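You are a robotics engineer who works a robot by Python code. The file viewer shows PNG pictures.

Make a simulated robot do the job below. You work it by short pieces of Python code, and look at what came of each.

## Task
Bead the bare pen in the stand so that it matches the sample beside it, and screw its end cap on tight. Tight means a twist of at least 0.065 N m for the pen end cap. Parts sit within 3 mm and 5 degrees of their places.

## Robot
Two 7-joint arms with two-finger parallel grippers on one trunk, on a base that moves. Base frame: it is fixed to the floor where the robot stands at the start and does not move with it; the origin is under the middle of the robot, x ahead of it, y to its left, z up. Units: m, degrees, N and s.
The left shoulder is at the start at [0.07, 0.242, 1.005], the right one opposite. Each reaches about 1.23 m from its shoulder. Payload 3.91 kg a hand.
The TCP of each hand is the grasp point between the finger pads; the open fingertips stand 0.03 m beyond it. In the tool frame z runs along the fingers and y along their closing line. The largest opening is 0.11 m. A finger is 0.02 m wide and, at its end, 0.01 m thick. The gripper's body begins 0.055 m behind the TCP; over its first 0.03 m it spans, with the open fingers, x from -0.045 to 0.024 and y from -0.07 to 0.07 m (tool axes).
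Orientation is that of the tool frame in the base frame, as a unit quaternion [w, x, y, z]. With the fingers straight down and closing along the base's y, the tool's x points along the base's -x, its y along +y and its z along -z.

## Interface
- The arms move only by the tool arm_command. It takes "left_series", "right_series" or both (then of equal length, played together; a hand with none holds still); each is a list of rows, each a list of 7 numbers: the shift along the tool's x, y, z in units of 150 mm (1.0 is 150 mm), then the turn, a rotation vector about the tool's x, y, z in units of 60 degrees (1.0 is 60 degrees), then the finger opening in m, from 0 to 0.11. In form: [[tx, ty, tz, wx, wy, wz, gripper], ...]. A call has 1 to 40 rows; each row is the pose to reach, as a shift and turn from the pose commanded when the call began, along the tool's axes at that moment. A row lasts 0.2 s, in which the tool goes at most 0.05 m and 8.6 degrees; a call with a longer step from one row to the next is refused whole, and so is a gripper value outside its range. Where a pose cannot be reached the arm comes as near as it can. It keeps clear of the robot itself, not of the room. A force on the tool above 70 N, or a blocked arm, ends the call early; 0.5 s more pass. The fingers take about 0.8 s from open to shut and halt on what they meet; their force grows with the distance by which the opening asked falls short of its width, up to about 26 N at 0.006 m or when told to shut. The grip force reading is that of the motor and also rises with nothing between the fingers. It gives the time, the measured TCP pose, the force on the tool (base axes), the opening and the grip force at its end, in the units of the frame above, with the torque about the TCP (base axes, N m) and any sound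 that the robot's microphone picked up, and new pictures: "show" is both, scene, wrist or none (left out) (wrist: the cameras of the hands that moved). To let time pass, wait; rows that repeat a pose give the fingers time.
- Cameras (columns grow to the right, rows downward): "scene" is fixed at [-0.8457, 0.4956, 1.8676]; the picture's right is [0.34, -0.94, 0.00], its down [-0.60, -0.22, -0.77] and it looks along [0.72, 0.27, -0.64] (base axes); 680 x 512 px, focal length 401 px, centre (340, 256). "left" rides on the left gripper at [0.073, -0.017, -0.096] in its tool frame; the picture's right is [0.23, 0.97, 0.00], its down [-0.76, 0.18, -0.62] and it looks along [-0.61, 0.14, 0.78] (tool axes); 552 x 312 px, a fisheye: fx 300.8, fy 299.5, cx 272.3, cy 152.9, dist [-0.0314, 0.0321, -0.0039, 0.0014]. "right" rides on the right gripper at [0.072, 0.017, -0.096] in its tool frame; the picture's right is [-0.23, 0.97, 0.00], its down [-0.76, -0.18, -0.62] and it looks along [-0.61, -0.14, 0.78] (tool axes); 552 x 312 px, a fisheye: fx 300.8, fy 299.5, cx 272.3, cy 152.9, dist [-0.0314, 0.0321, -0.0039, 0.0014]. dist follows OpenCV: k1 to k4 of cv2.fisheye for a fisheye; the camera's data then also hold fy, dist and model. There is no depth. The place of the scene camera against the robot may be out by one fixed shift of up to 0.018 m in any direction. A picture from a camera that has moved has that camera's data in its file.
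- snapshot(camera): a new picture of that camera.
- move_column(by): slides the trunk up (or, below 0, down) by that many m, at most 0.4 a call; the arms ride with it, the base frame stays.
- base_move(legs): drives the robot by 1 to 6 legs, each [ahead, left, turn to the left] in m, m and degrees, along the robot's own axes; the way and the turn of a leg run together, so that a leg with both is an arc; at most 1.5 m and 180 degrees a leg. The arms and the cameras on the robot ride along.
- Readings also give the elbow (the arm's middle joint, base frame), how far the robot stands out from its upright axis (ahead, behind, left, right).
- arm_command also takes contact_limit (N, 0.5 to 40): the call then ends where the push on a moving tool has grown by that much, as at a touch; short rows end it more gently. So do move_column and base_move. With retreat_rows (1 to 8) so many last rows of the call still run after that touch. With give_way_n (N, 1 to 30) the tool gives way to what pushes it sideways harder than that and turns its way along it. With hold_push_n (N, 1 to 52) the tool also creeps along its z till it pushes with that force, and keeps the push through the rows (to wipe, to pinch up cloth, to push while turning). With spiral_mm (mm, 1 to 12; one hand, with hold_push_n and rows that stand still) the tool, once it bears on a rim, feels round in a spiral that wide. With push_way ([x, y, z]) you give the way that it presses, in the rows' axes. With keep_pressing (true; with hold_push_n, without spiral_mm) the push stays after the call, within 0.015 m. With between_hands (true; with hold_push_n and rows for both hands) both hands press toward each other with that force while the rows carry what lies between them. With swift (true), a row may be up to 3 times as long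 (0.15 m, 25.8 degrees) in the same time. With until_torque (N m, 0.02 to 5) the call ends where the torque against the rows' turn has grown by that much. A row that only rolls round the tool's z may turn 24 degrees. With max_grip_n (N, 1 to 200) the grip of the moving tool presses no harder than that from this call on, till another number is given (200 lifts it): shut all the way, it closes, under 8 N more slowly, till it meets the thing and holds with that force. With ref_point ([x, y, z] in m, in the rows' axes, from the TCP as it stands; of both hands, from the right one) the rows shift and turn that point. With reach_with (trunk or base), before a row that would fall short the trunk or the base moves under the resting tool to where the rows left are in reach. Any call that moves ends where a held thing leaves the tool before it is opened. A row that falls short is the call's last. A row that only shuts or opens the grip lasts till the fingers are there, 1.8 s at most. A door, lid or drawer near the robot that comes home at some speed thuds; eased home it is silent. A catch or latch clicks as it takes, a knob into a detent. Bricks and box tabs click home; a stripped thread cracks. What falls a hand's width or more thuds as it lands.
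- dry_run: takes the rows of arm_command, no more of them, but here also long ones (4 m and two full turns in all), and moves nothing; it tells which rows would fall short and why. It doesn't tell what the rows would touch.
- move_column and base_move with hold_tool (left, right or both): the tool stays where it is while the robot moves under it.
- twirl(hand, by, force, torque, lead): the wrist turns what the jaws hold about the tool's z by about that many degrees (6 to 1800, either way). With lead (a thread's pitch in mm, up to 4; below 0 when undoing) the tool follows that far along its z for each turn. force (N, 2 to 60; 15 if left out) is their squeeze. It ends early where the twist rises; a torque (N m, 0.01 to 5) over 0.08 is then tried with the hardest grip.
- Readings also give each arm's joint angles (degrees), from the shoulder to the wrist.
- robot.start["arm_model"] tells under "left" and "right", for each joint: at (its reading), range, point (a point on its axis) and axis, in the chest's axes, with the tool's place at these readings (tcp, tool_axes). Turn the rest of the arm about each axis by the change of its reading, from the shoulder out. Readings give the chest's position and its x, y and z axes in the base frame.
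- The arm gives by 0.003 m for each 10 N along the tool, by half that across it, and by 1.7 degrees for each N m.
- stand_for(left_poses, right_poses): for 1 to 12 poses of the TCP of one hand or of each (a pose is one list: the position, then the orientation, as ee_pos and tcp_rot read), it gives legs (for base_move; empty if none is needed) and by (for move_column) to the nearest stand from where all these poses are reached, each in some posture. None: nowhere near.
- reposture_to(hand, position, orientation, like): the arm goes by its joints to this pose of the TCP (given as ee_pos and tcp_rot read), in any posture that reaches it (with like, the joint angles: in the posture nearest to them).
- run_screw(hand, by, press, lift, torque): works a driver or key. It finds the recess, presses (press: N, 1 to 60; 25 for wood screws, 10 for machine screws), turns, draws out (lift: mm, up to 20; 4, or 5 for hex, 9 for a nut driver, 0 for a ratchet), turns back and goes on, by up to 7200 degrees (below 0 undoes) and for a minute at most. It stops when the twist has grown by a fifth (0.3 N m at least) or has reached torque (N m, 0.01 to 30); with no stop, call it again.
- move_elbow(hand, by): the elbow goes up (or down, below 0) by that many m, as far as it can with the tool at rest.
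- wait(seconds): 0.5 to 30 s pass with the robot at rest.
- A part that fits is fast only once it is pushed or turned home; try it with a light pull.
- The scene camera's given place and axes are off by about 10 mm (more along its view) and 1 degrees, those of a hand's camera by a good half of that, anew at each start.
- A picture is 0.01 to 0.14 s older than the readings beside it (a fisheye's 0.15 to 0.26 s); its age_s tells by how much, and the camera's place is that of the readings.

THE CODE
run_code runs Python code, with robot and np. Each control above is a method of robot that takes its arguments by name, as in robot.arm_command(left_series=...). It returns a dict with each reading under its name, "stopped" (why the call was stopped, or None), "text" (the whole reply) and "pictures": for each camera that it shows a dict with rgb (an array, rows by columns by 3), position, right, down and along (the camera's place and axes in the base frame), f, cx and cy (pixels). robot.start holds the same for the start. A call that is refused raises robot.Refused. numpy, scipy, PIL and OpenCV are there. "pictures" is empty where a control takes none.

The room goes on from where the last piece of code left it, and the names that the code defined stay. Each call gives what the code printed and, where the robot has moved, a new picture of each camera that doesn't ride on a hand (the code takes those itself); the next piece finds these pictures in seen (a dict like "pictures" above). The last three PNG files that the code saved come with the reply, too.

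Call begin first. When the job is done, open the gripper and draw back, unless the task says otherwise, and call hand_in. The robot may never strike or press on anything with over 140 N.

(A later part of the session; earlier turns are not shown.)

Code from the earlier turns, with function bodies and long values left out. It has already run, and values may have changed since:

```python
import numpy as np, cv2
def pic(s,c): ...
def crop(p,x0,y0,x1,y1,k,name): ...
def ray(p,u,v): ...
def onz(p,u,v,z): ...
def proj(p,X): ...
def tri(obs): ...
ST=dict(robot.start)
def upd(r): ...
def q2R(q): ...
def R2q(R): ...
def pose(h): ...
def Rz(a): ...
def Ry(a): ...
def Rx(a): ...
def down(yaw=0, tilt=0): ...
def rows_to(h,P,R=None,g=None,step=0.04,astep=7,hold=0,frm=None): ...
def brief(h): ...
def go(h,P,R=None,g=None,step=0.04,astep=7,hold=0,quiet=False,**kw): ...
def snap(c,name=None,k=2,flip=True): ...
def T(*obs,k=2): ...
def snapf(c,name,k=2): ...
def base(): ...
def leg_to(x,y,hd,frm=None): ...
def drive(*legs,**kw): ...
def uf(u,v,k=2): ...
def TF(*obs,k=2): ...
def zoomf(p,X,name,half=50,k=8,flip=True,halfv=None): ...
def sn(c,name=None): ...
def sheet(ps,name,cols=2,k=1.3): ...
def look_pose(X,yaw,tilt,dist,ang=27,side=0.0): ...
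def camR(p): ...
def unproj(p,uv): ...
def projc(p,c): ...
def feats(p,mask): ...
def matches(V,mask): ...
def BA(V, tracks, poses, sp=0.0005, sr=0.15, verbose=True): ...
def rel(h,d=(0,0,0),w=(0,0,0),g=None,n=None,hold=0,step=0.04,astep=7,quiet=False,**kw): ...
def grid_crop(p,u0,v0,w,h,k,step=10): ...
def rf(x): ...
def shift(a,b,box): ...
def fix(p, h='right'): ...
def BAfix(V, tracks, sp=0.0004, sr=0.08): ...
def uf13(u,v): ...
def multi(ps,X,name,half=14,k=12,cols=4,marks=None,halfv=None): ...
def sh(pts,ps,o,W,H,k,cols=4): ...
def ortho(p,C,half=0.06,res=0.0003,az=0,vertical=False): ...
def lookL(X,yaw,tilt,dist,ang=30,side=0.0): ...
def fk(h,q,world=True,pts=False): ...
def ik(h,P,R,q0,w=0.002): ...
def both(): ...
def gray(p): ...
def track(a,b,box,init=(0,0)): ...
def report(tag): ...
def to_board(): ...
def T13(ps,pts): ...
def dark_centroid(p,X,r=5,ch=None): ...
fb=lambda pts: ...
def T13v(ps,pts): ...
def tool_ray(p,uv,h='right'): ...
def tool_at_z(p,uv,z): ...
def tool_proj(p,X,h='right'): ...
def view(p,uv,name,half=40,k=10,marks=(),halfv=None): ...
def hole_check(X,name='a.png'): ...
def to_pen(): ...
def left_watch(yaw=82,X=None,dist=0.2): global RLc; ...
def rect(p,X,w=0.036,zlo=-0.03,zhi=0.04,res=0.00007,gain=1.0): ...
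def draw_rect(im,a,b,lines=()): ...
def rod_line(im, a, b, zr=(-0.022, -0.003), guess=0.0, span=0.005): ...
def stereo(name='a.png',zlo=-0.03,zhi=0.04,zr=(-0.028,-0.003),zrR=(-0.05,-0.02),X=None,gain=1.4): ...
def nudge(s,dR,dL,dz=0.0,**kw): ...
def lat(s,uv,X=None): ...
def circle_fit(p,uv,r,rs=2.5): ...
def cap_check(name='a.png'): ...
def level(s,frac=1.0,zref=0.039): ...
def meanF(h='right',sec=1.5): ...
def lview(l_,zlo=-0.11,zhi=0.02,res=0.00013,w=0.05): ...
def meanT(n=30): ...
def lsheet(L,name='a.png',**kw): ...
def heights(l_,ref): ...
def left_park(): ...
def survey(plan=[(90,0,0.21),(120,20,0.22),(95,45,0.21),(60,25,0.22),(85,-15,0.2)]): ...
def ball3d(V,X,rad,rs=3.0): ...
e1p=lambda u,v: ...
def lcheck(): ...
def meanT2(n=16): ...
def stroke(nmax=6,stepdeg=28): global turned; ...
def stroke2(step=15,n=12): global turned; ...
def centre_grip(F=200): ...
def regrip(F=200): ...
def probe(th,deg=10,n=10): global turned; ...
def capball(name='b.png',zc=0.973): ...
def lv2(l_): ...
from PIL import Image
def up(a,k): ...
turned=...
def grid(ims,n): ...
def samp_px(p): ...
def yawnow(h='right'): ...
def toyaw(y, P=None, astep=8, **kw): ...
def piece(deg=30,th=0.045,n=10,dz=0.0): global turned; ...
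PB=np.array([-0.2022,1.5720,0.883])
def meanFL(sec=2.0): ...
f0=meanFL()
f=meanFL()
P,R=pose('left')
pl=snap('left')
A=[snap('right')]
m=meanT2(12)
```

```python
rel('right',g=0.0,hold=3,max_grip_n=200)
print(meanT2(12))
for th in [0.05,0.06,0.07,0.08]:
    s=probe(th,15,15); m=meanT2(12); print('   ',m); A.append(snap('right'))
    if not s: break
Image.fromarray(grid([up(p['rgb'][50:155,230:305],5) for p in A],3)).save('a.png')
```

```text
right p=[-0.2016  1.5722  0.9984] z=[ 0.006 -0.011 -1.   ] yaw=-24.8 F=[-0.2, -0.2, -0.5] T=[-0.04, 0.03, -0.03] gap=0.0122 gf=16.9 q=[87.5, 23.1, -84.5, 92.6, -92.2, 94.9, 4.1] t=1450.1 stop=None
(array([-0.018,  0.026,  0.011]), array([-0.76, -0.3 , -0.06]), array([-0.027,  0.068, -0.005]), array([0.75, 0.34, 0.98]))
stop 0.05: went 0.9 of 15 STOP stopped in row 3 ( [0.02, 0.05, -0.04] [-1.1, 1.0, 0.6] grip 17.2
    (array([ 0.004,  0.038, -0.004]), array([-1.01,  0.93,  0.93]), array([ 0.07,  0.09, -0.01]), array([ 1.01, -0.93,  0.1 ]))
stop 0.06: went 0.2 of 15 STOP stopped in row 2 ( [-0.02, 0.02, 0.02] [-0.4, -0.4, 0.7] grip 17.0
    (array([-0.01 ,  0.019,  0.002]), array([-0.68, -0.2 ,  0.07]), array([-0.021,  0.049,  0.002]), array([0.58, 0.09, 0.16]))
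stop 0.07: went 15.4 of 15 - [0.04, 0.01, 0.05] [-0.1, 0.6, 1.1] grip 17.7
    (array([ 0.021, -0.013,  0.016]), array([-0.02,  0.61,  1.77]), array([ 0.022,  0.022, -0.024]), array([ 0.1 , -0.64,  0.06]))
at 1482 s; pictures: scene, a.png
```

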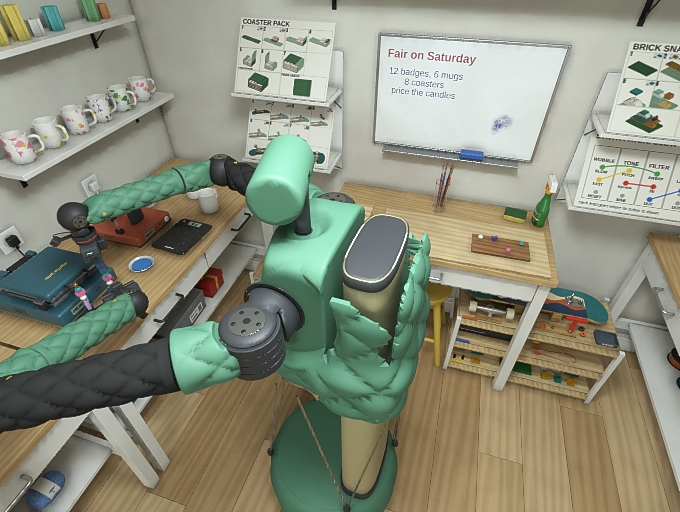

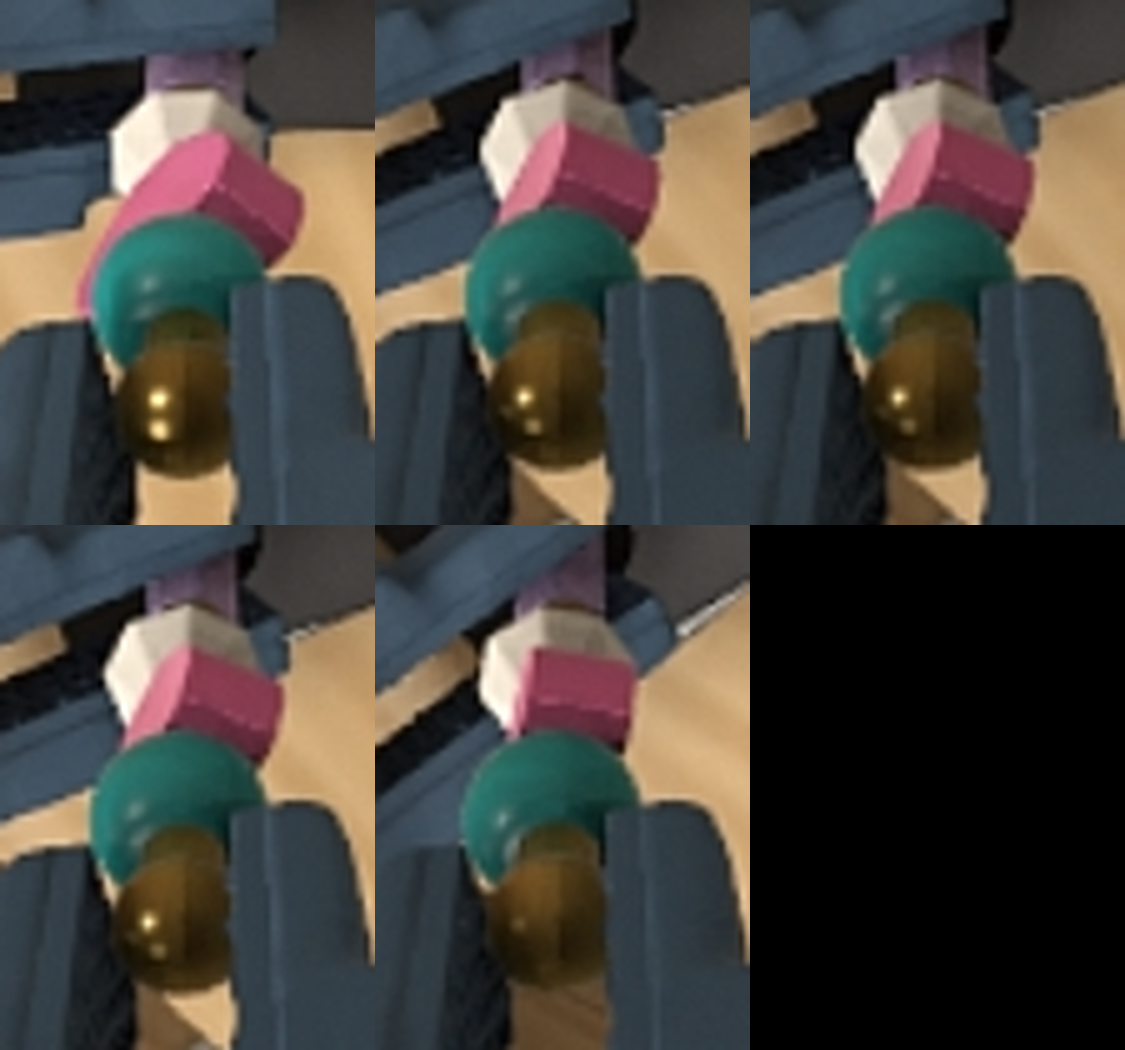

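```python
rel('right',g=0.02,hold=2,quiet=True)
rel('right',(0,0,0),w=(0,0,-(ST['right_joint angles'][6]+13)),astep=8,quiet=True)
p,c,t=capball()
print(brief('right'))
```

```text
ball px [264.52 128.9 ] 14.13 0.67 tool [ 1.43 -0.58 25.37] [-0.2003  1.5725  0.9984] [ 0.0086 -0.0116 -0.9999]
right p=[-0.2015  1.5723  0.9982] z=[ 0.009 -0.011 -1.   ] yaw=-7.6 F=[0.2, -0.4, -0.2] T=[0.01, 0.03, -0.01] gap=0.0198 gf=0.1 q=[87.5, 23.0, -84.5, 92.4, -92.2, 95.0, -13.2] t=1484.8 stop=None
at 1485 s; pictures: scene, b.png
```

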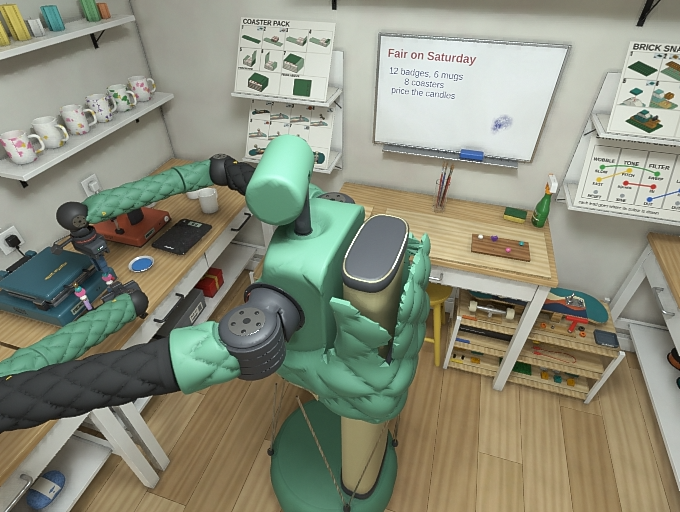

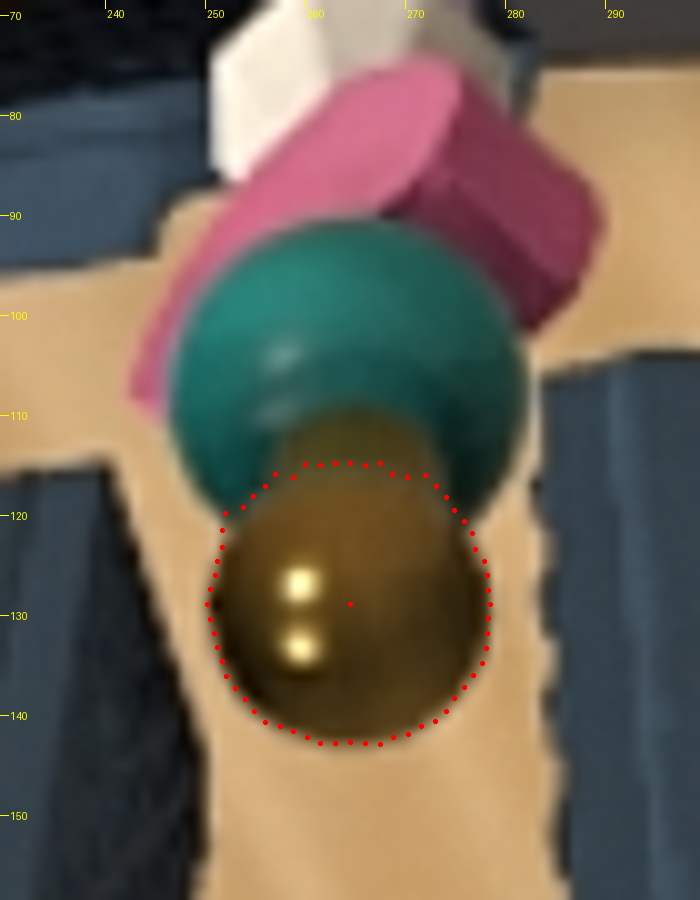

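```python
P,R=pose('right')
from scipy.spatial.transform import Rotation as Rot
Rv=down(-8,0); wv=np.degrees(Rot.from_matrix(R.T@Rv).as_rotvec()); print(wv)
tgt=P+R@np.array([0.00143,-0.00058+0.0002,0.0254])+np.array([0,0,0.0235])
rel('right',R.T@(tgt-P),w=wv,n=2)
p,c,t=capball()
```

```text
[-0.53149133  0.61141084  0.43281229]
right p=[-0.2038  1.5693  0.9973] z=[ 0.006 -0.002 -1.   ] yaw=-8.3 F=[-0.2, -0.1, 0.2] T=[-0.02, 0.0, 0.02] gap=0.0198 gf=0.0 q=[87.4, 23.1, -84.6, 92.9, -92.8, 94.5, -12.3] t=1485.6 stop=None
ball px [260.85 133.4 ] 13.64 0.49 tool [ 2.000e-02 -2.710e+00  2.422e+01] [-0.2031  1.5703  0.9972] [ 3.8e-03 -9.0e-04 -1.0e+00]
at 1486 s; pictures: scene, b.png
```

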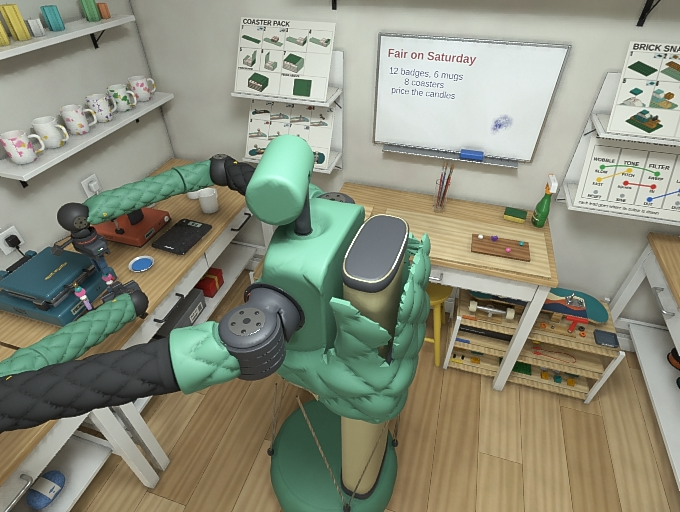

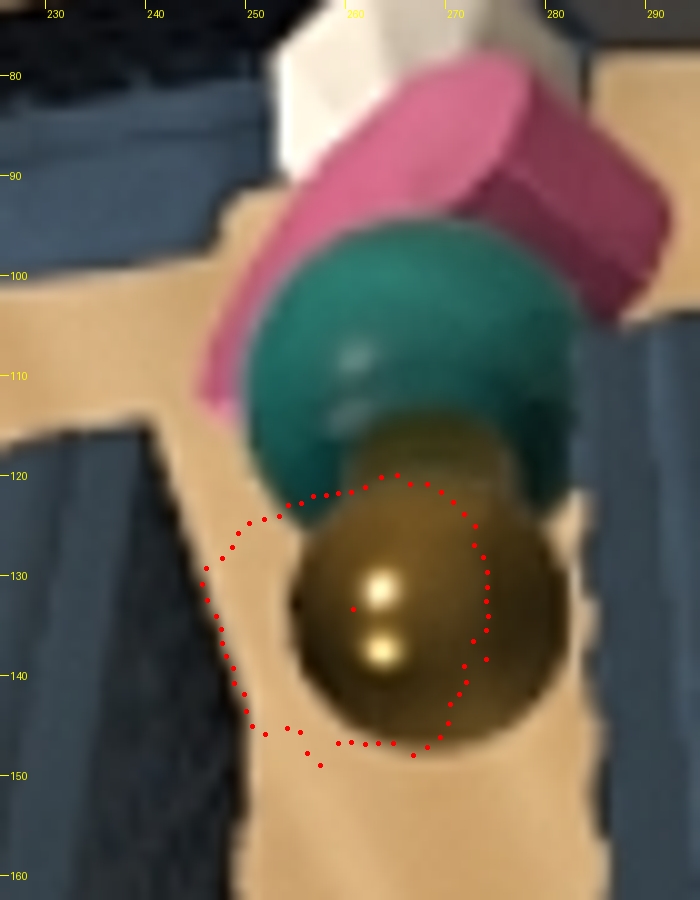

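```python
def cap_hl(zc=0.9728):
    p=fix(sn('right')); g=p['rgb'].astype(float); sub=g[120:146,252:276]
    m=np.clip(sub[...,0]+sub[...,1]-380,0,None)*(sub[...,0]-sub[...,2]>20)
    yy,xx=np.mgrid[120:146,252:276]
    m[:, :]*= (np.hypot(xx-262,yy-133)<9)
    h=np.array([(m*xx).sum()/m.sum(),(m*yy).sum()/m.sum()])
    c=h+[5.1,-0.4]
    P,R=p['tool']; t=R.T@(onz(p,*c,zc)-P); print('hl',np.round(h,2),'tool',np.round(t*1e3,2)); return p,c,t
p,c,t=cap_hl()
rel('right',(np.clip(0.7*t[0],-.001,.001),np.clip(0.7*(t[1]+0.0002),-.001,.001),0),quiet=True)
p,c,t=cap_hl()
view(p,c-[0,15],'b.png',half=35,halfv=45,k=8,marks=[c])
rel('right',g=0.0,hold=5,max_grip_n=200)
print(meanT2(12))
```

```text
hl [263.52 134.24] tool [-1.18  0.84 24.42]
hl [260.85 132.93] tool [ 0.15 -0.16 23.97]
right p=[-0.203   1.5716  0.9977] z=[-0.004 -0.006 -1.   ] yaw=-8.0 F=[0.8, -0.1, 0.4] T=[0.0, 0.0, 0.03] gap=0.012 gf=26.8 q=[87.3, 23.2, -84.4, 92.8, -92.5, 94.4, -12.5] t=1489.2 stop=None
(array([ 0.   , -0.019,  0.009]), array([ 0.12, -0.  ,  0.12]), array([-0.015, -0.007, -0.001]), array([-0.07,  0.05, -0.08]))
at 1495 s; pictures: scene, b.png
```

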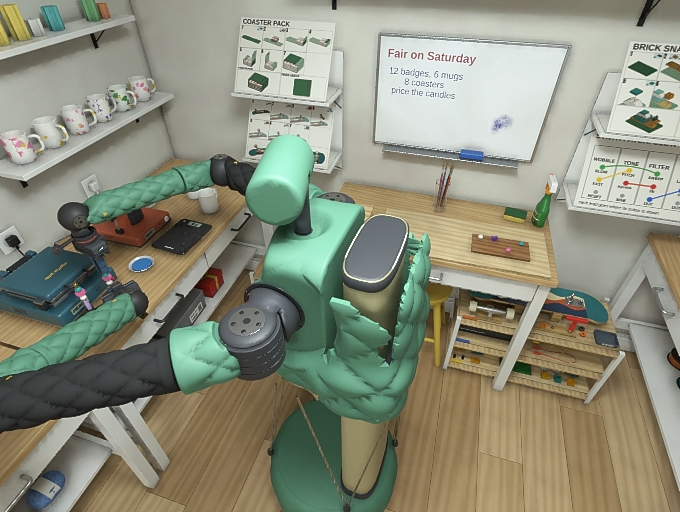

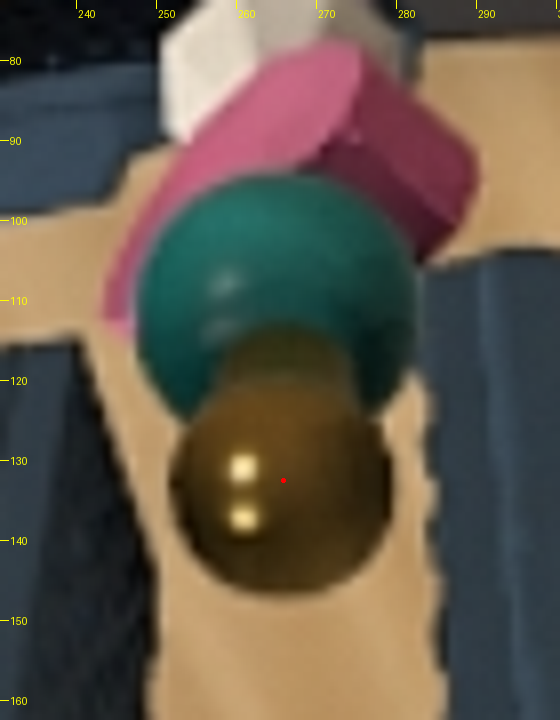

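```python
A=[snap('right')]
for th in [0.06,0.07,0.08,0.09]:
    s=probe(th,12,12); m=meanT2(12); print('   ',m); A.append(snap('right'))
    if not s: break
Image.fromarray(grid([up(p['rgb'][50:155,230:305],5) for p in A],3)).save('a.png')
```

```text
stop 0.06: went 0.9 of 12 STOP stopped in row 3 ( [-0.02, 0.02, 0.01] [-0.3, -0.5, 1.1] grip 25.9
    (array([-0.001, -0.01 , -0.006]), array([-0.12, -0.22,  0.05]), array([-0.023,  0.009,  0.006]), array([ 0.14,  0.13, -0.  ]))
stop 0.07: went 1.0 of 12 STOP stopped in row 3 ( [0.02, 0.05, 0.0] [-1.9, -0.7, 1.7] grip 25.9
    (array([ 0.033,  0.034, -0.006]), array([-1.55,  0.3 ,  1.78]), array([-0.032,  0.147, -0.001]), array([ 1.39, -0.22,  0.1 ]))
stop 0.08: went 6.1 of 12 STOP stopped in row 8 ( [0.03, 0.07, -0.02] [-1.6, 0.6, 0.2] grip 26.3
    (array([ 0.036,  0.062, -0.013]), array([-2.1 ,  0.99,  0.07]), array([0.046, 0.158, 0.014]), array([ 2.5 , -1.  , -0.01]))
stop 0.09: went 0.8 of 12 STOP stopped in row 3 ( [0.01, 0.01, -0.01] [-1.9, 1.0, 1.6] grip 25.3
    (array([ 0.042,  0.034, -0.005]), array([-1.89,  0.87,  1.27]), array([0.054, 0.13 , 0.01 ]), array([ 2.63, -1.19, -0.05]))
at 1525 s; pictures: scene, a.png
```

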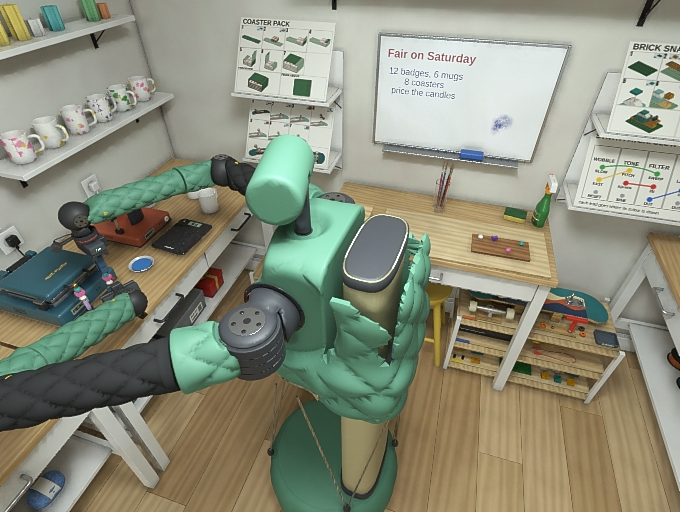

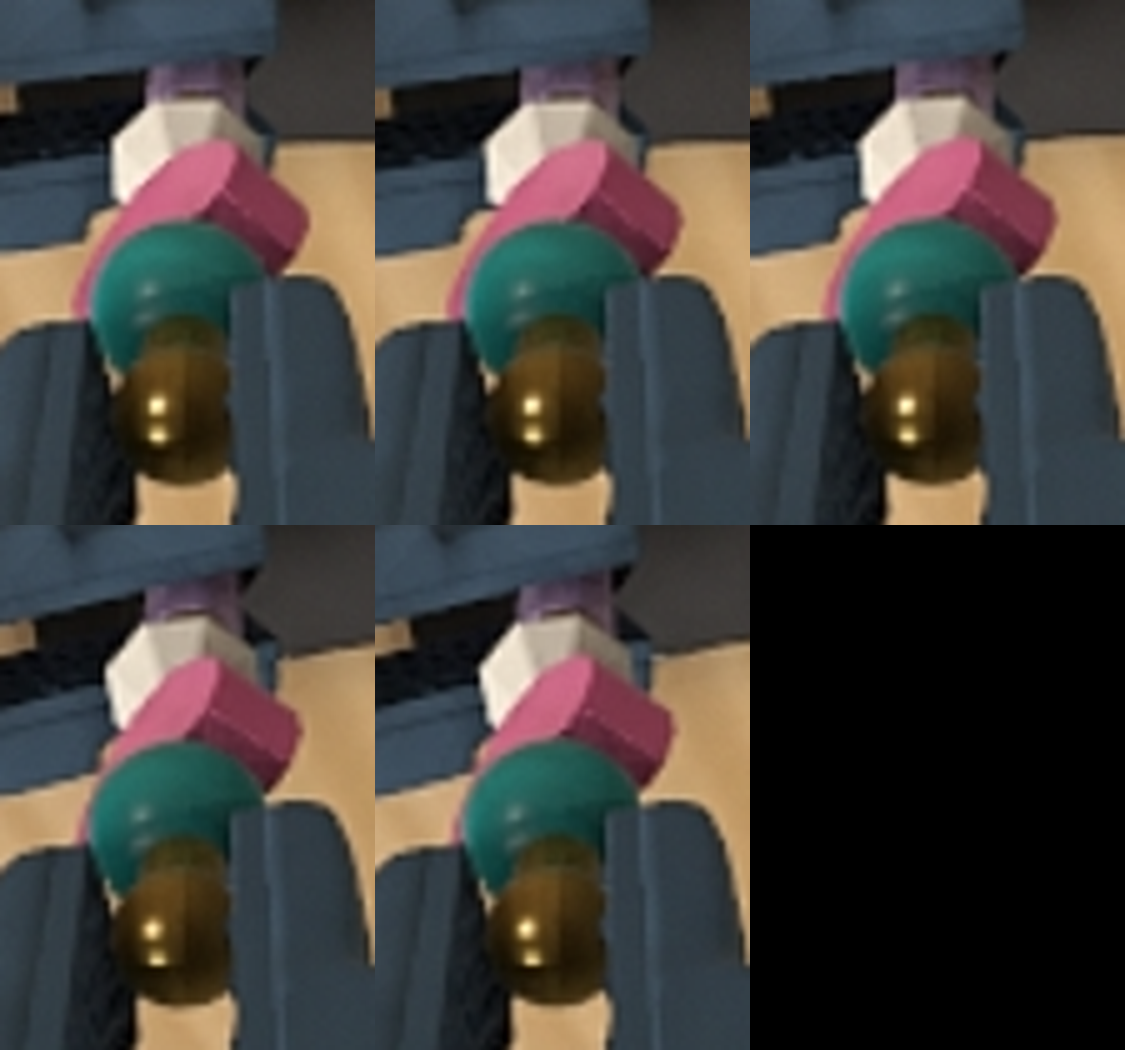

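```python
for th in [0.09,0.09,0.10,0.10]:
    s=probe(th,12,16); m=meanT2(10); print('   ',m)
    if not s: break
A.append(snap('right'))
Image.fromarray(grid([up(p['rgb'][50:155,230:305],5) for p in [A[0],A[-1]]],2)).save('a.png')
```

```text
stop 0.09: went 1.4 of 12 STOP stopped in row 3 ( [0.05, 0.08, -0.04] [-2.5, 1.0, 0.1] grip 26.2
    (array([0.026, 0.055, 0.005]), array([-2.41,  0.85,  0.11]), array([0.074, 0.165, 0.01 ]), array([ 2.57, -1.09,  0.02]))
stop 0.09: went 0.8 of 12 STOP stopped in row 3 ( [0.04, 0.1, -0.01] [-2.7, 1.4, 1.7] grip 25.9
    (array([ 0.019,  0.059, -0.002]), array([-2.48,  0.9 ,  1.54]), array([0.074, 0.17 , 0.02 ]), array([ 2.99, -0.86,  0.08]))
stop 0.1: went 11.7 of 12 - [-0.02, 0.06, 0.07] [-2.1, 0.6, 1.8] grip 25.9
    (array([-0.02,  0.07,  0.02]), array([-2.08,  0.1 ,  1.46]), array([ 0.009,  0.147, -0.014]), array([ 2.06, -0.5 , -0.1 ]))
at 1548 s; pictures: scene, a.png
```

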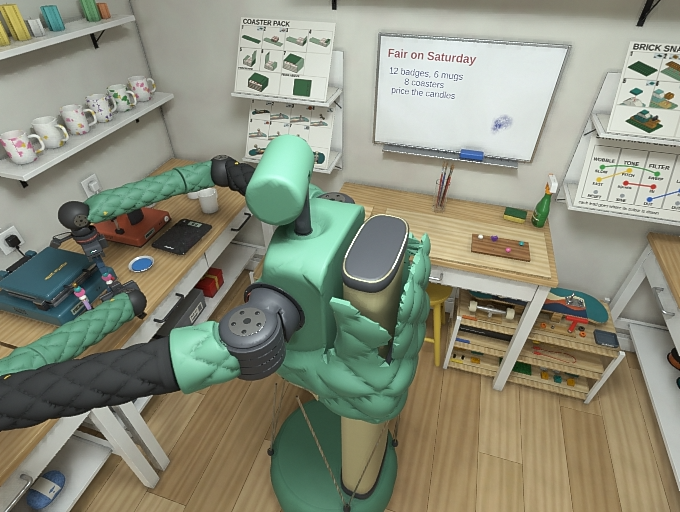

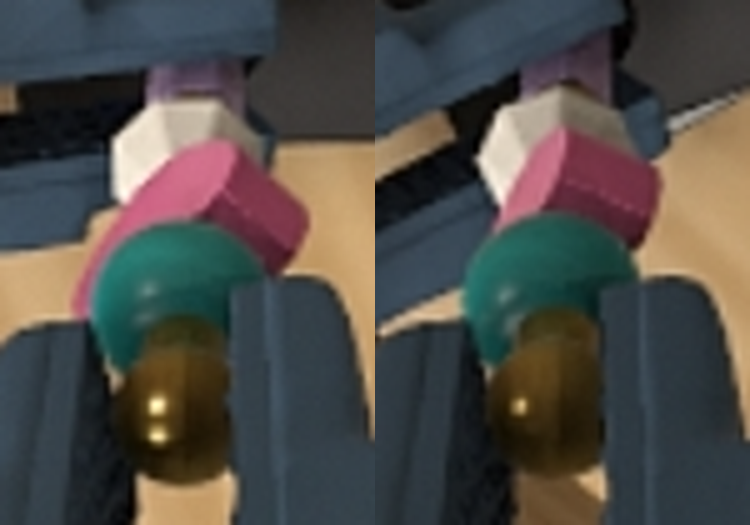

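```python
rel('right',g=0.02,hold=2,quiet=True)
p,c,t=cap_hl() if abs(yawnow()+8)<3 else (None,None,None)
rel('right',(0,0,0),w=(0,0,-(ST['right_joint angles'][6]+13)),astep=8,quiet=True)
for i in range(3):
    p,c,t=cap_hl()
    if abs(t[0])<0.0005 and abs(t[1]+0.0002)<0.0004: break
    rel('right',(np.clip(0.6*t[0],-.001,.001),np.clip(0.6*(t[1]+0.0002),-.001,.001),0),quiet=True)
view(p,c-[0,15],'b.png',half=35,halfv=45,k=8,marks=[c])
print(brief('right'))
r=upd(robot.twirl(hand='right',by=60,force=26,torque=0.085,lead=0.5))
print(r['text'])
```

```text
hl [259.71 129.59] tool [ 1.2  -0.5  25.42]
hl [259.86 129.91] tool [ 0.75 -0.54 25.82]
hl [261.39 131.91] tool [-0.46 -0.05 25.67]
right p=[-0.2014  1.5721  0.999 ] z=[-0.005 -0.018 -1.   ] yaw=-8.4 F=[-0.1, 0.5, 0.4] T=[-0.01, 0.0, -0.01] gap=0.0196 gf=0.1 q=[87.0, 23.2, -84.0, 92.5, -92.2, 94.6, -12.7] t=1553.4 stop=None
clock: 1562.9
left_ee_pos: [-0.2103, 1.553, 0.8902]
left_tcp_rot: [0.472, -0.455, 0.687, 0.313]
left_ft_force: [-0.1, -0.1, 0.4]
left_mean force: [-0.05, 0.13, 0.08]
left_ft_torque: [-0.05, -0.01, -0.02]
left_finger_gap: 0.011
left_finger_force: 25.9
left_joint angles: [88.8, 39.4, -114.2, 118.4, -2.8, -54.7, 101.9]
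left_elbow: [-0.7313, 1.2785, 1.1545]
right_ee_pos: [-0.2004, 1.5727, 0.9969]
right_tcp_rot: [-0.003, 0.108, 0.994, -0.006]
right_ft_force: [0.0, 0.4, -0.5]
right_mean force: [0.0, 0.05, 0.53]
right_ft_torque: [-0.02, -0.01, 0.01]
right_finger_gap: 0.021
right_finger_force: 0.1
right_joint angles: [86.8, 23.4, -83.8, 92.7, -92.5, 94.6, -8.5]
right_elbow: [0.2526, 1.3516, 1.1555]
trunk travel left (down, up): [-0.624, 0.316]
robot x, y, heading: [-0.1736, 0.7701, 89.9]
stands out: [0.865, 0.27, 0.653, 0.503]
chest position: [-0.1712, 0.7817, 1.1788]
chest axes: [[0.0003, 0.9999, -0.0108], [-1.0, 0.0003, -0.0011], [-0.0011, 0.0108, 0.9999]]
fingers rolled: 2.0
strokes: 2
stopped: the twist at the wrist rose to the torque asked for
at 1563 s; pictures: scene, b.png
```

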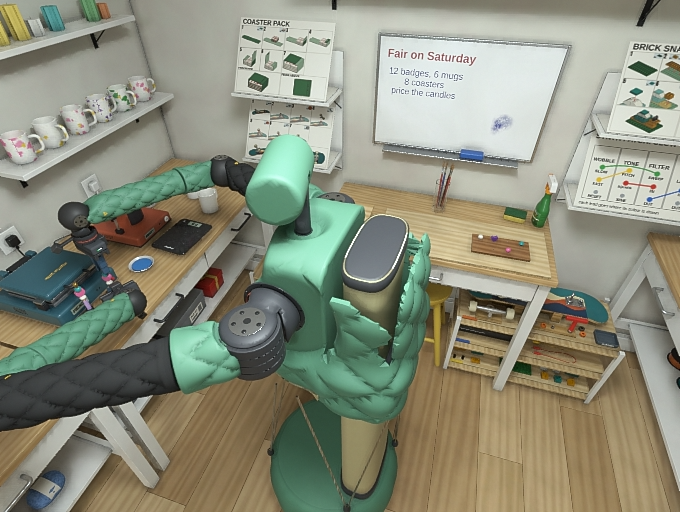

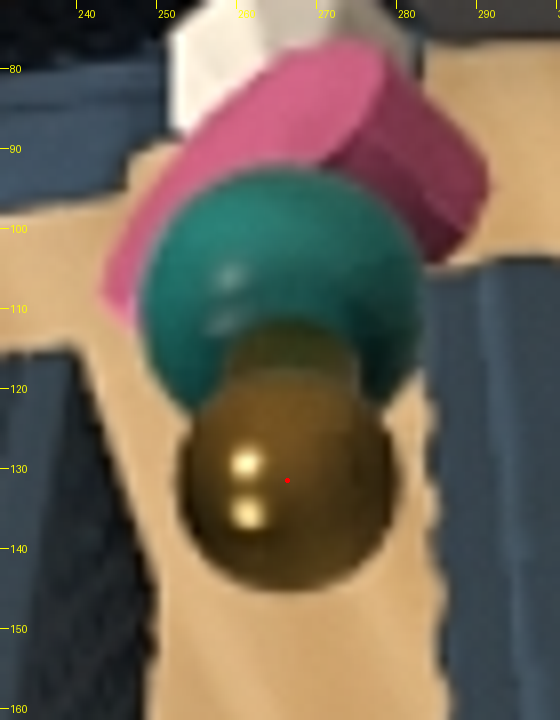

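```python
def recentre(zt=0.024):
    rel('right',g=0.02,hold=2,quiet=True)
    P,R=pose('right'); wv=np.degrees(Rot.from_matrix(R.T@down(-8,0)).as_rotvec())
    rel('right',(0,0,0),w=wv,astep=7,quiet=True)
    for i in range(5):
        p,c,t=cap_hl()
        if abs(t[0])<0.0005 and abs(t[1]+0.0002)<0.0004 and abs(t[2]-zt)<0.0015: break
        rel('right',(np.clip(0.6*t[0],-.001,.001),np.clip(0.6*(t[1]+0.0002),-.001,.001),np.clip(0.6*(t[2]-zt),-.001,.001)),quiet=True)
    return p,c,t
p,c,t=recentre()
view(p,c-[0,15],'b.png',half=35,halfv=45,k=8,marks=[c])
rel('right',g=0.0,hold=5,max_grip_n=200)
print(meanT2(10))
def creepers(n=15,deg=3,th=0.115,rows=2):
    global turned
    out=[]
    for i in range(n):
        y0=ST['right_joint angles'][6]; t0=ST['clock']
        r=rel('right',(0,0,0),w=(0,0,deg),n=rows,until_torque=th,quiet=True)
        d=ST['right_joint angles'][6]-y0; turned+=d
        P,R=pose('left'); TL=np.array(r['left_ft_torque'])-np.cross(PB-P,np.array(r['left_ft_force']))
        out.append([d,r['clock']-t0,r['right_ft_torque'][2],TL[2],*r['right_ft_force'],r['stopped'] is not None])
        if r['stopped'] or np.linalg.norm(r['right_ft_force'])>7: break
    out=np.array(out); print(np.round(out,2)); print('mean',np.round(out.mean(0),3)); return out
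o=creepers()
```

```text
hl [260.98 130.02] tool [ 1.72  0.27 24.05]
hl [260.88 133.49] tool [-0.47 -0.29 24.4 ]
right p=[-0.2014  1.5726  0.9966] z=[-0.005 -0.01  -1.   ] yaw=-8.0 F=[-0.6, 0.0, -0.4] T=[0.02, -0.03, 0.02] gap=0.012 gf=25.4 q=[86.9, 23.2, -84.0, 92.5, -92.6, 94.7, -12.8] t=1567.7 stop=None
(array([-0.009, -0.02 ,  0.012]), array([ 0.57, -0.23,  0.29]), array([-0.027, -0.027,  0.006]), array([-0.56,  0.24,  0.01]))
[[ 2.8   0.8   0.05 -0.08  0.    1.7   2.2   0.  ]
 [ 3.1   0.7   0.08 -0.07  0.8   1.7   2.1   0.  ]
 [ 3.2   0.8   0.07 -0.04  0.2   0.    1.4   0.  ]
 [ 2.8   0.6   0.06 -0.05  0.    1.8   0.4   0.  ]
 [ 3.1   1.    0.04 -0.04 -0.8   1.5   0.5   0.  ]
 [ 2.9   0.6   0.02 -0.1  -0.5   0.7   0.2   0.  ]
 [ 3.    0.8   0.07 -0.08  0.1   1.    2.2   0.  ]
 [ 3.    0.6   0.04 -0.14 -1.1   1.3   1.8   0.  ]
 [ 3.    0.7   0.08 -0.06 -0.8   0.2   1.6   0.  ]
 [ 2.9   0.6   0.03 -0.01  0.5  -0.2   2.8   0.  ]
 [ 2.8   0.7   0.09 -0.06  0.1  -0.2   2.1   0.  ]
 [ 3.2   0.6   0.06 -0.08 -1.1   1.8   2.3   0.  ]
 [ 3.    0.6   0.06 -0.11  0.7   1.5   1.3   0.  ]
 [ 3.1   0.7   0.07 -0.02 -0.3   0.1  -0.3   0.  ]
 [ 2.9   0.9   0.07 -0.06 -0.3   2.2  -0.2   0.  ]]
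mean [ 2.987  0.713  0.059 -0.066 -0.167  1.007  1.36   0.   ]
at 1584 s; pictures: scene, b.png
```

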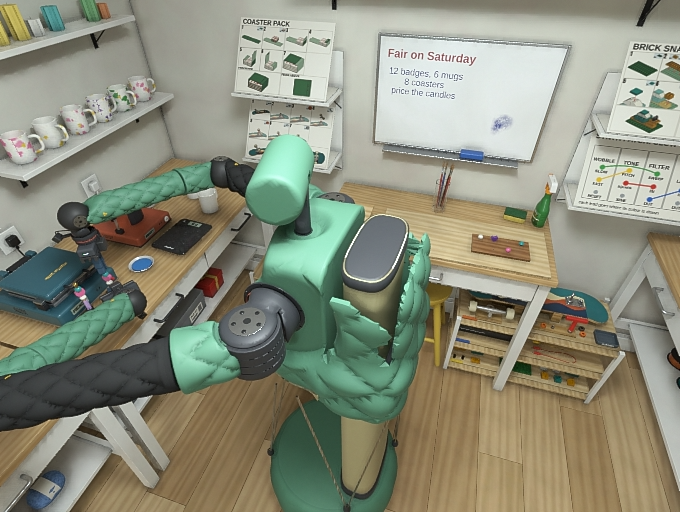

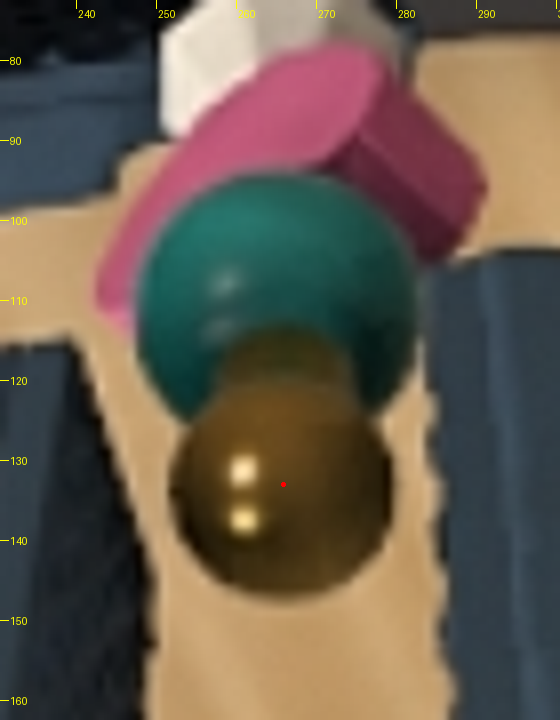

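```python
RES={26:[o]}
def run_grip(F,n=15,**kw):
    p,c,t=recentre()
    rel('right',g=0.0,hold=6,max_grip_n=F,quiet=True)
    b=meanT2(8); gf=np.mean([upd(robot.wait(seconds=0.5))['right_finger_force'] for i in range(3)])
    import io,contextlib
    with contextlib.redirect_stdout(io.StringIO()):
        o=creepers(n=n,**kw)
    print('F',F,'grip',round(gf,1),'base',b[0][2],b[2][2],'n',len(o),'Tr',np.round(o[:,2].mean(),3),'Tl',np.round(o[:,3].mean(),3),'force',np.round(o[:,4:7].mean(0),1),'stop',o[:,7].sum(),'turned',round(turned))
    RES.setdefault(F,[]).append(o); return o
for F in [10,16,22]:
    run_grip(F)
```

```text
hl [260.12 132.27] tool [ 0.6  -0.41 23.97]
hl [260.06 131.98] tool [ 0.8  -0.39 23.92]
hl [260.02 134.24] tool [-0.33 -0.67 23.7 ]
hl [261.73 133.85] tool [-0.46  0.14 23.94]
F 10 grip 8.2 base 0.001 -0.002 n 15 Tr 0.038 Tl -0.029 force [0.4 0.7 0.5] stop 0.0 turned 2141
hl [263.63 133.59] tool [-1.63  0.79 25.61]
hl [260.87 134.67] tool [-0.61 -0.32 23.61]
hl [261.04 131.95] tool [ 0.84  0.1  23.74]
hl [261.16 132.43] tool [ 0.53  0.09 23.78]
hl [261.08 132.36] tool [ 0.58  0.06 23.78]
F 16 grip 13.4 base 0.004 -0.007 n 15 Tr 0.038 Tl -0.041 force [ 0.  -0.   1.4] stop 0.0 turned 2186
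hl [260.86 133.69] tool [-2.000e-02 -1.800e-01  2.357e+01]
F 22 grip 18.3 base 0.002 -0.003 n 15 Tr 0.047 Tl -0.049 force [ 0.2 -0.1  0.1] stop 0.0 turned 2230
at 1657 s; pictures: scene
```

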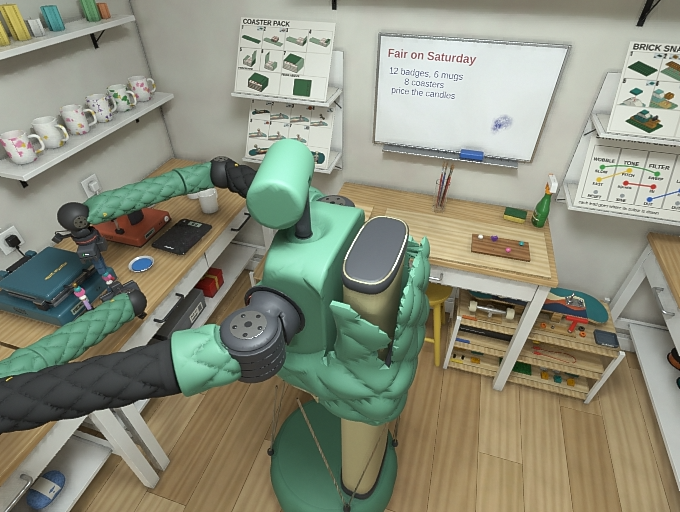

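```python
o=run_grip(200)
if o[:,2].mean()<0.08: o=run_grip(200,n=12,deg=5,rows=2)
p,c,t=recentre()
rel('right',g=0.0,hold=5,max_grip_n=200,quiet=True)
print(meanT2(8))
s=probe(0.105,30,8); print(meanT2(6))
```

```text
hl [260.55 134.04] tool [ 0.07 -0.31 23.19]
F 200 grip 25.8 base -0.001 0.009 n 15 Tr 0.078 Tl -0.063 force [0.2 0.7 0.4] stop 0.0 turned 2275
hl [261.85 133.9 ] tool [-0.63  0.15 24.14]
hl [260.35 134.7 ] tool [-0.78 -0.62 23.92]
hl [260.55 132.43] tool [ 0.68 -0.18 23.64]
hl [260.6  132.51] tool [ 0.63 -0.16 23.64]
hl [260.54 132.54] tool [-0.15 -0.39 24.8 ]
F 200 grip 25.7 base -0.01 0.0 n 12 Tr 0.064 Tl -0.066 force [-0.3 -0.3  0.2] stop 0.0 turned 2336
hl [260.54 133.97] tool [-0.43 -0.45 24.  ]
(array([ 0.05 ,  0.028, -0.009]), array([-1.03,  0.57, -0.09]), array([0.036, 0.072, 0.001]), array([ 1.03, -0.8 ,  0.2 ]))
stop 0.105: went 4.6 of 30 STOP stopped in row 2 ( [0.05, 0.05, -0.04] [-2.1, -0.3, -0.6] grip 26.2
(array([ 0.027,  0.033, -0.002]), array([-1.5 ,  0.64,  1.18]), array([0.069, 0.075, 0.001]), array([ 2.26, -0.82, -1.2 ]))
at 1716 s; pictures: scene
```

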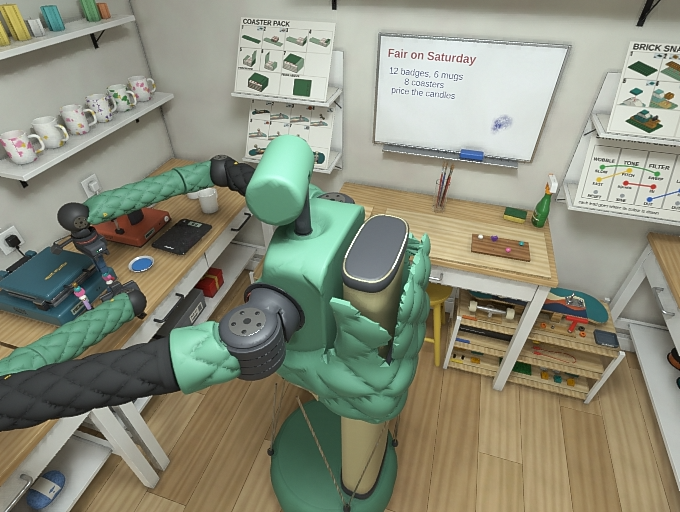

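```python
rel('right',g=0.02,hold=2,quiet=True)
rel('left',g=0.026,hold=3)
p,c,t=recentre()
view(p,c-[0,15],'b.png',half=35,halfv=45,k=8,marks=[c])
rel('right',g=0.0,hold=5,max_grip_n=200,quiet=True)
print(meanT2(8))
LL=[snap('left')]
for th in [0.06,0.075,0.09]:
    s=probe(th,4,4); print('   ',meanT(8)); LL.append(snap('left'))
    if not s: break
Image.fromarray(grid([up(np.ascontiguousarray(p['rgb'][0:220,230:552][::-1,::-1]),2) for p in LL],2)).save('a.png')
```

```text
left p=[-0.21    1.5535  0.8908] z=[ 0.366  0.86  -0.356] yaw=66.9 F=[0.1, -0.2, 0.8] T=[0.0, 0.02, 0.01] gap=0.0258 gf=0.2 q=[88.9, 39.5, -114.1, 118.4, -2.8, -54.5, 101.8] t=1717.8 stop=None
hl [262.47 132.55] tool [ 0.3   0.67 23.81]
hl [262.52 132.17] tool [ 0.51  0.74 23.81]
hl [259.51 132.86] tool [ 0.43 -0.75 23.81]
hl [261.1  134.36] tool [-0.98 -0.31 24.4 ]
hl [261.08 134.68] tool [-1.17 -0.36 24.4 ]
(array([-0.01 , -0.002,  0.   ]), array([-0.09,  0.06, -0.02]), array([-0.002, -0.005, -0.01 ]), array([-0.02,  0.02, -0.03]))
stop 0.06: went 3.8 of 4 - [-0.07, 0.04, 0.02] [-1.2, -0.7, 0.2] grip 26.2
    (array([-0.05 ,  0.016,  0.03 ]), array([0.008, 0.005, 0.006]), array([-0.6 , -0.61, -0.04]))
at 1735 s; pictures: scene, b.png, a.png
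```

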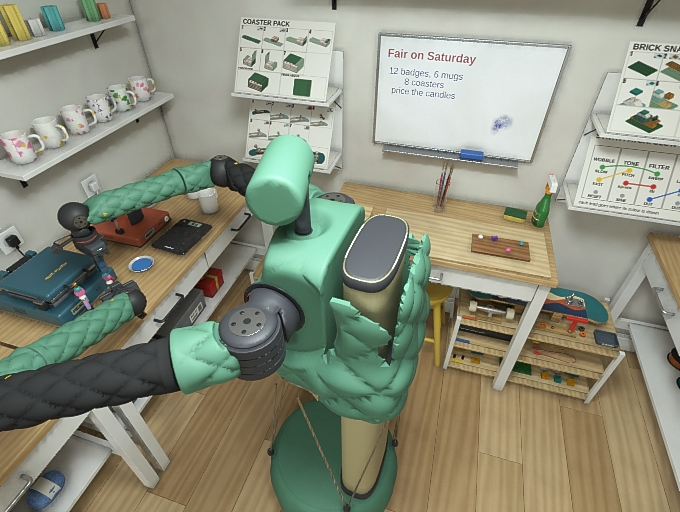

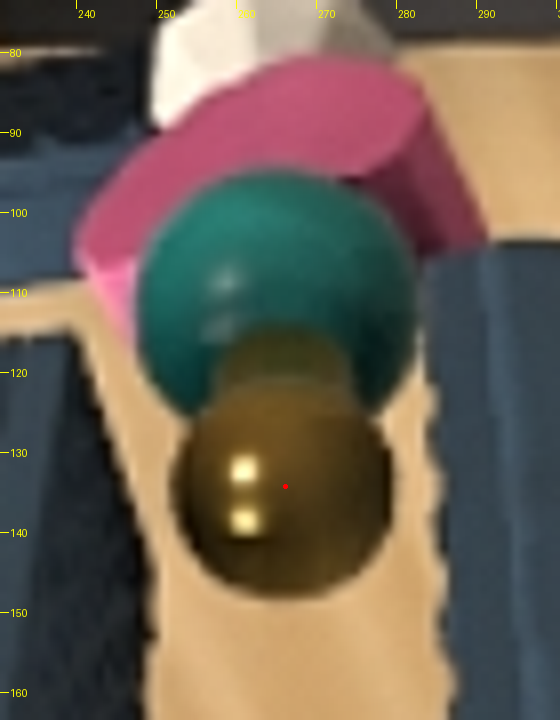

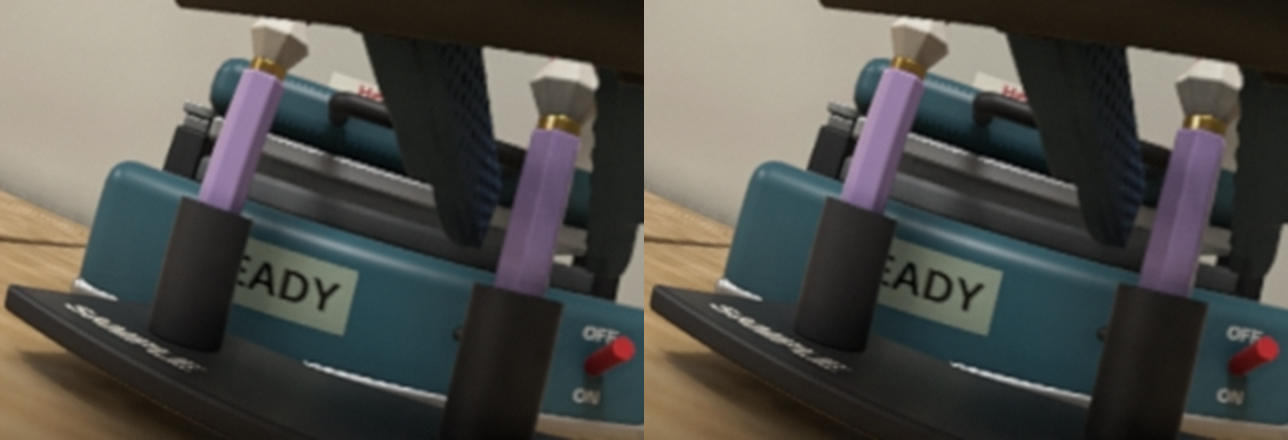

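```python
def stand_pts(p):
    # corner of the plate and top of the sample's socket, in the left picture
    return p
RR=[snap('right')]
s=probe(0.07,8,6); print('   ',meanT(8)); LL.append(snap('left')); RR.append(snap('right'))
Image.fromarray(grid([up(np.ascontiguousarray(p['rgb'][0:220,230:552][::-1,::-1]),2) for p in [LL[0],LL[-1]]],2)).save('a.png')
Image.fromarray(grid([up(p['rgb'][0:170,150:400],3) for p in RR],2)).save('b.png')
```

```text
stop 0.07: went 8.0 of 8 - [0.02, 0.0, 0.07] [-0.7, -0.8, 1.0] grip 25.9
    (array([0.005, 0.009, 0.041]), array([0.008, 0.004, 0.005]), array([-0.54, -0.77,  0.72]))
at 1741 s; pictures: scene, a.png, b.png
```

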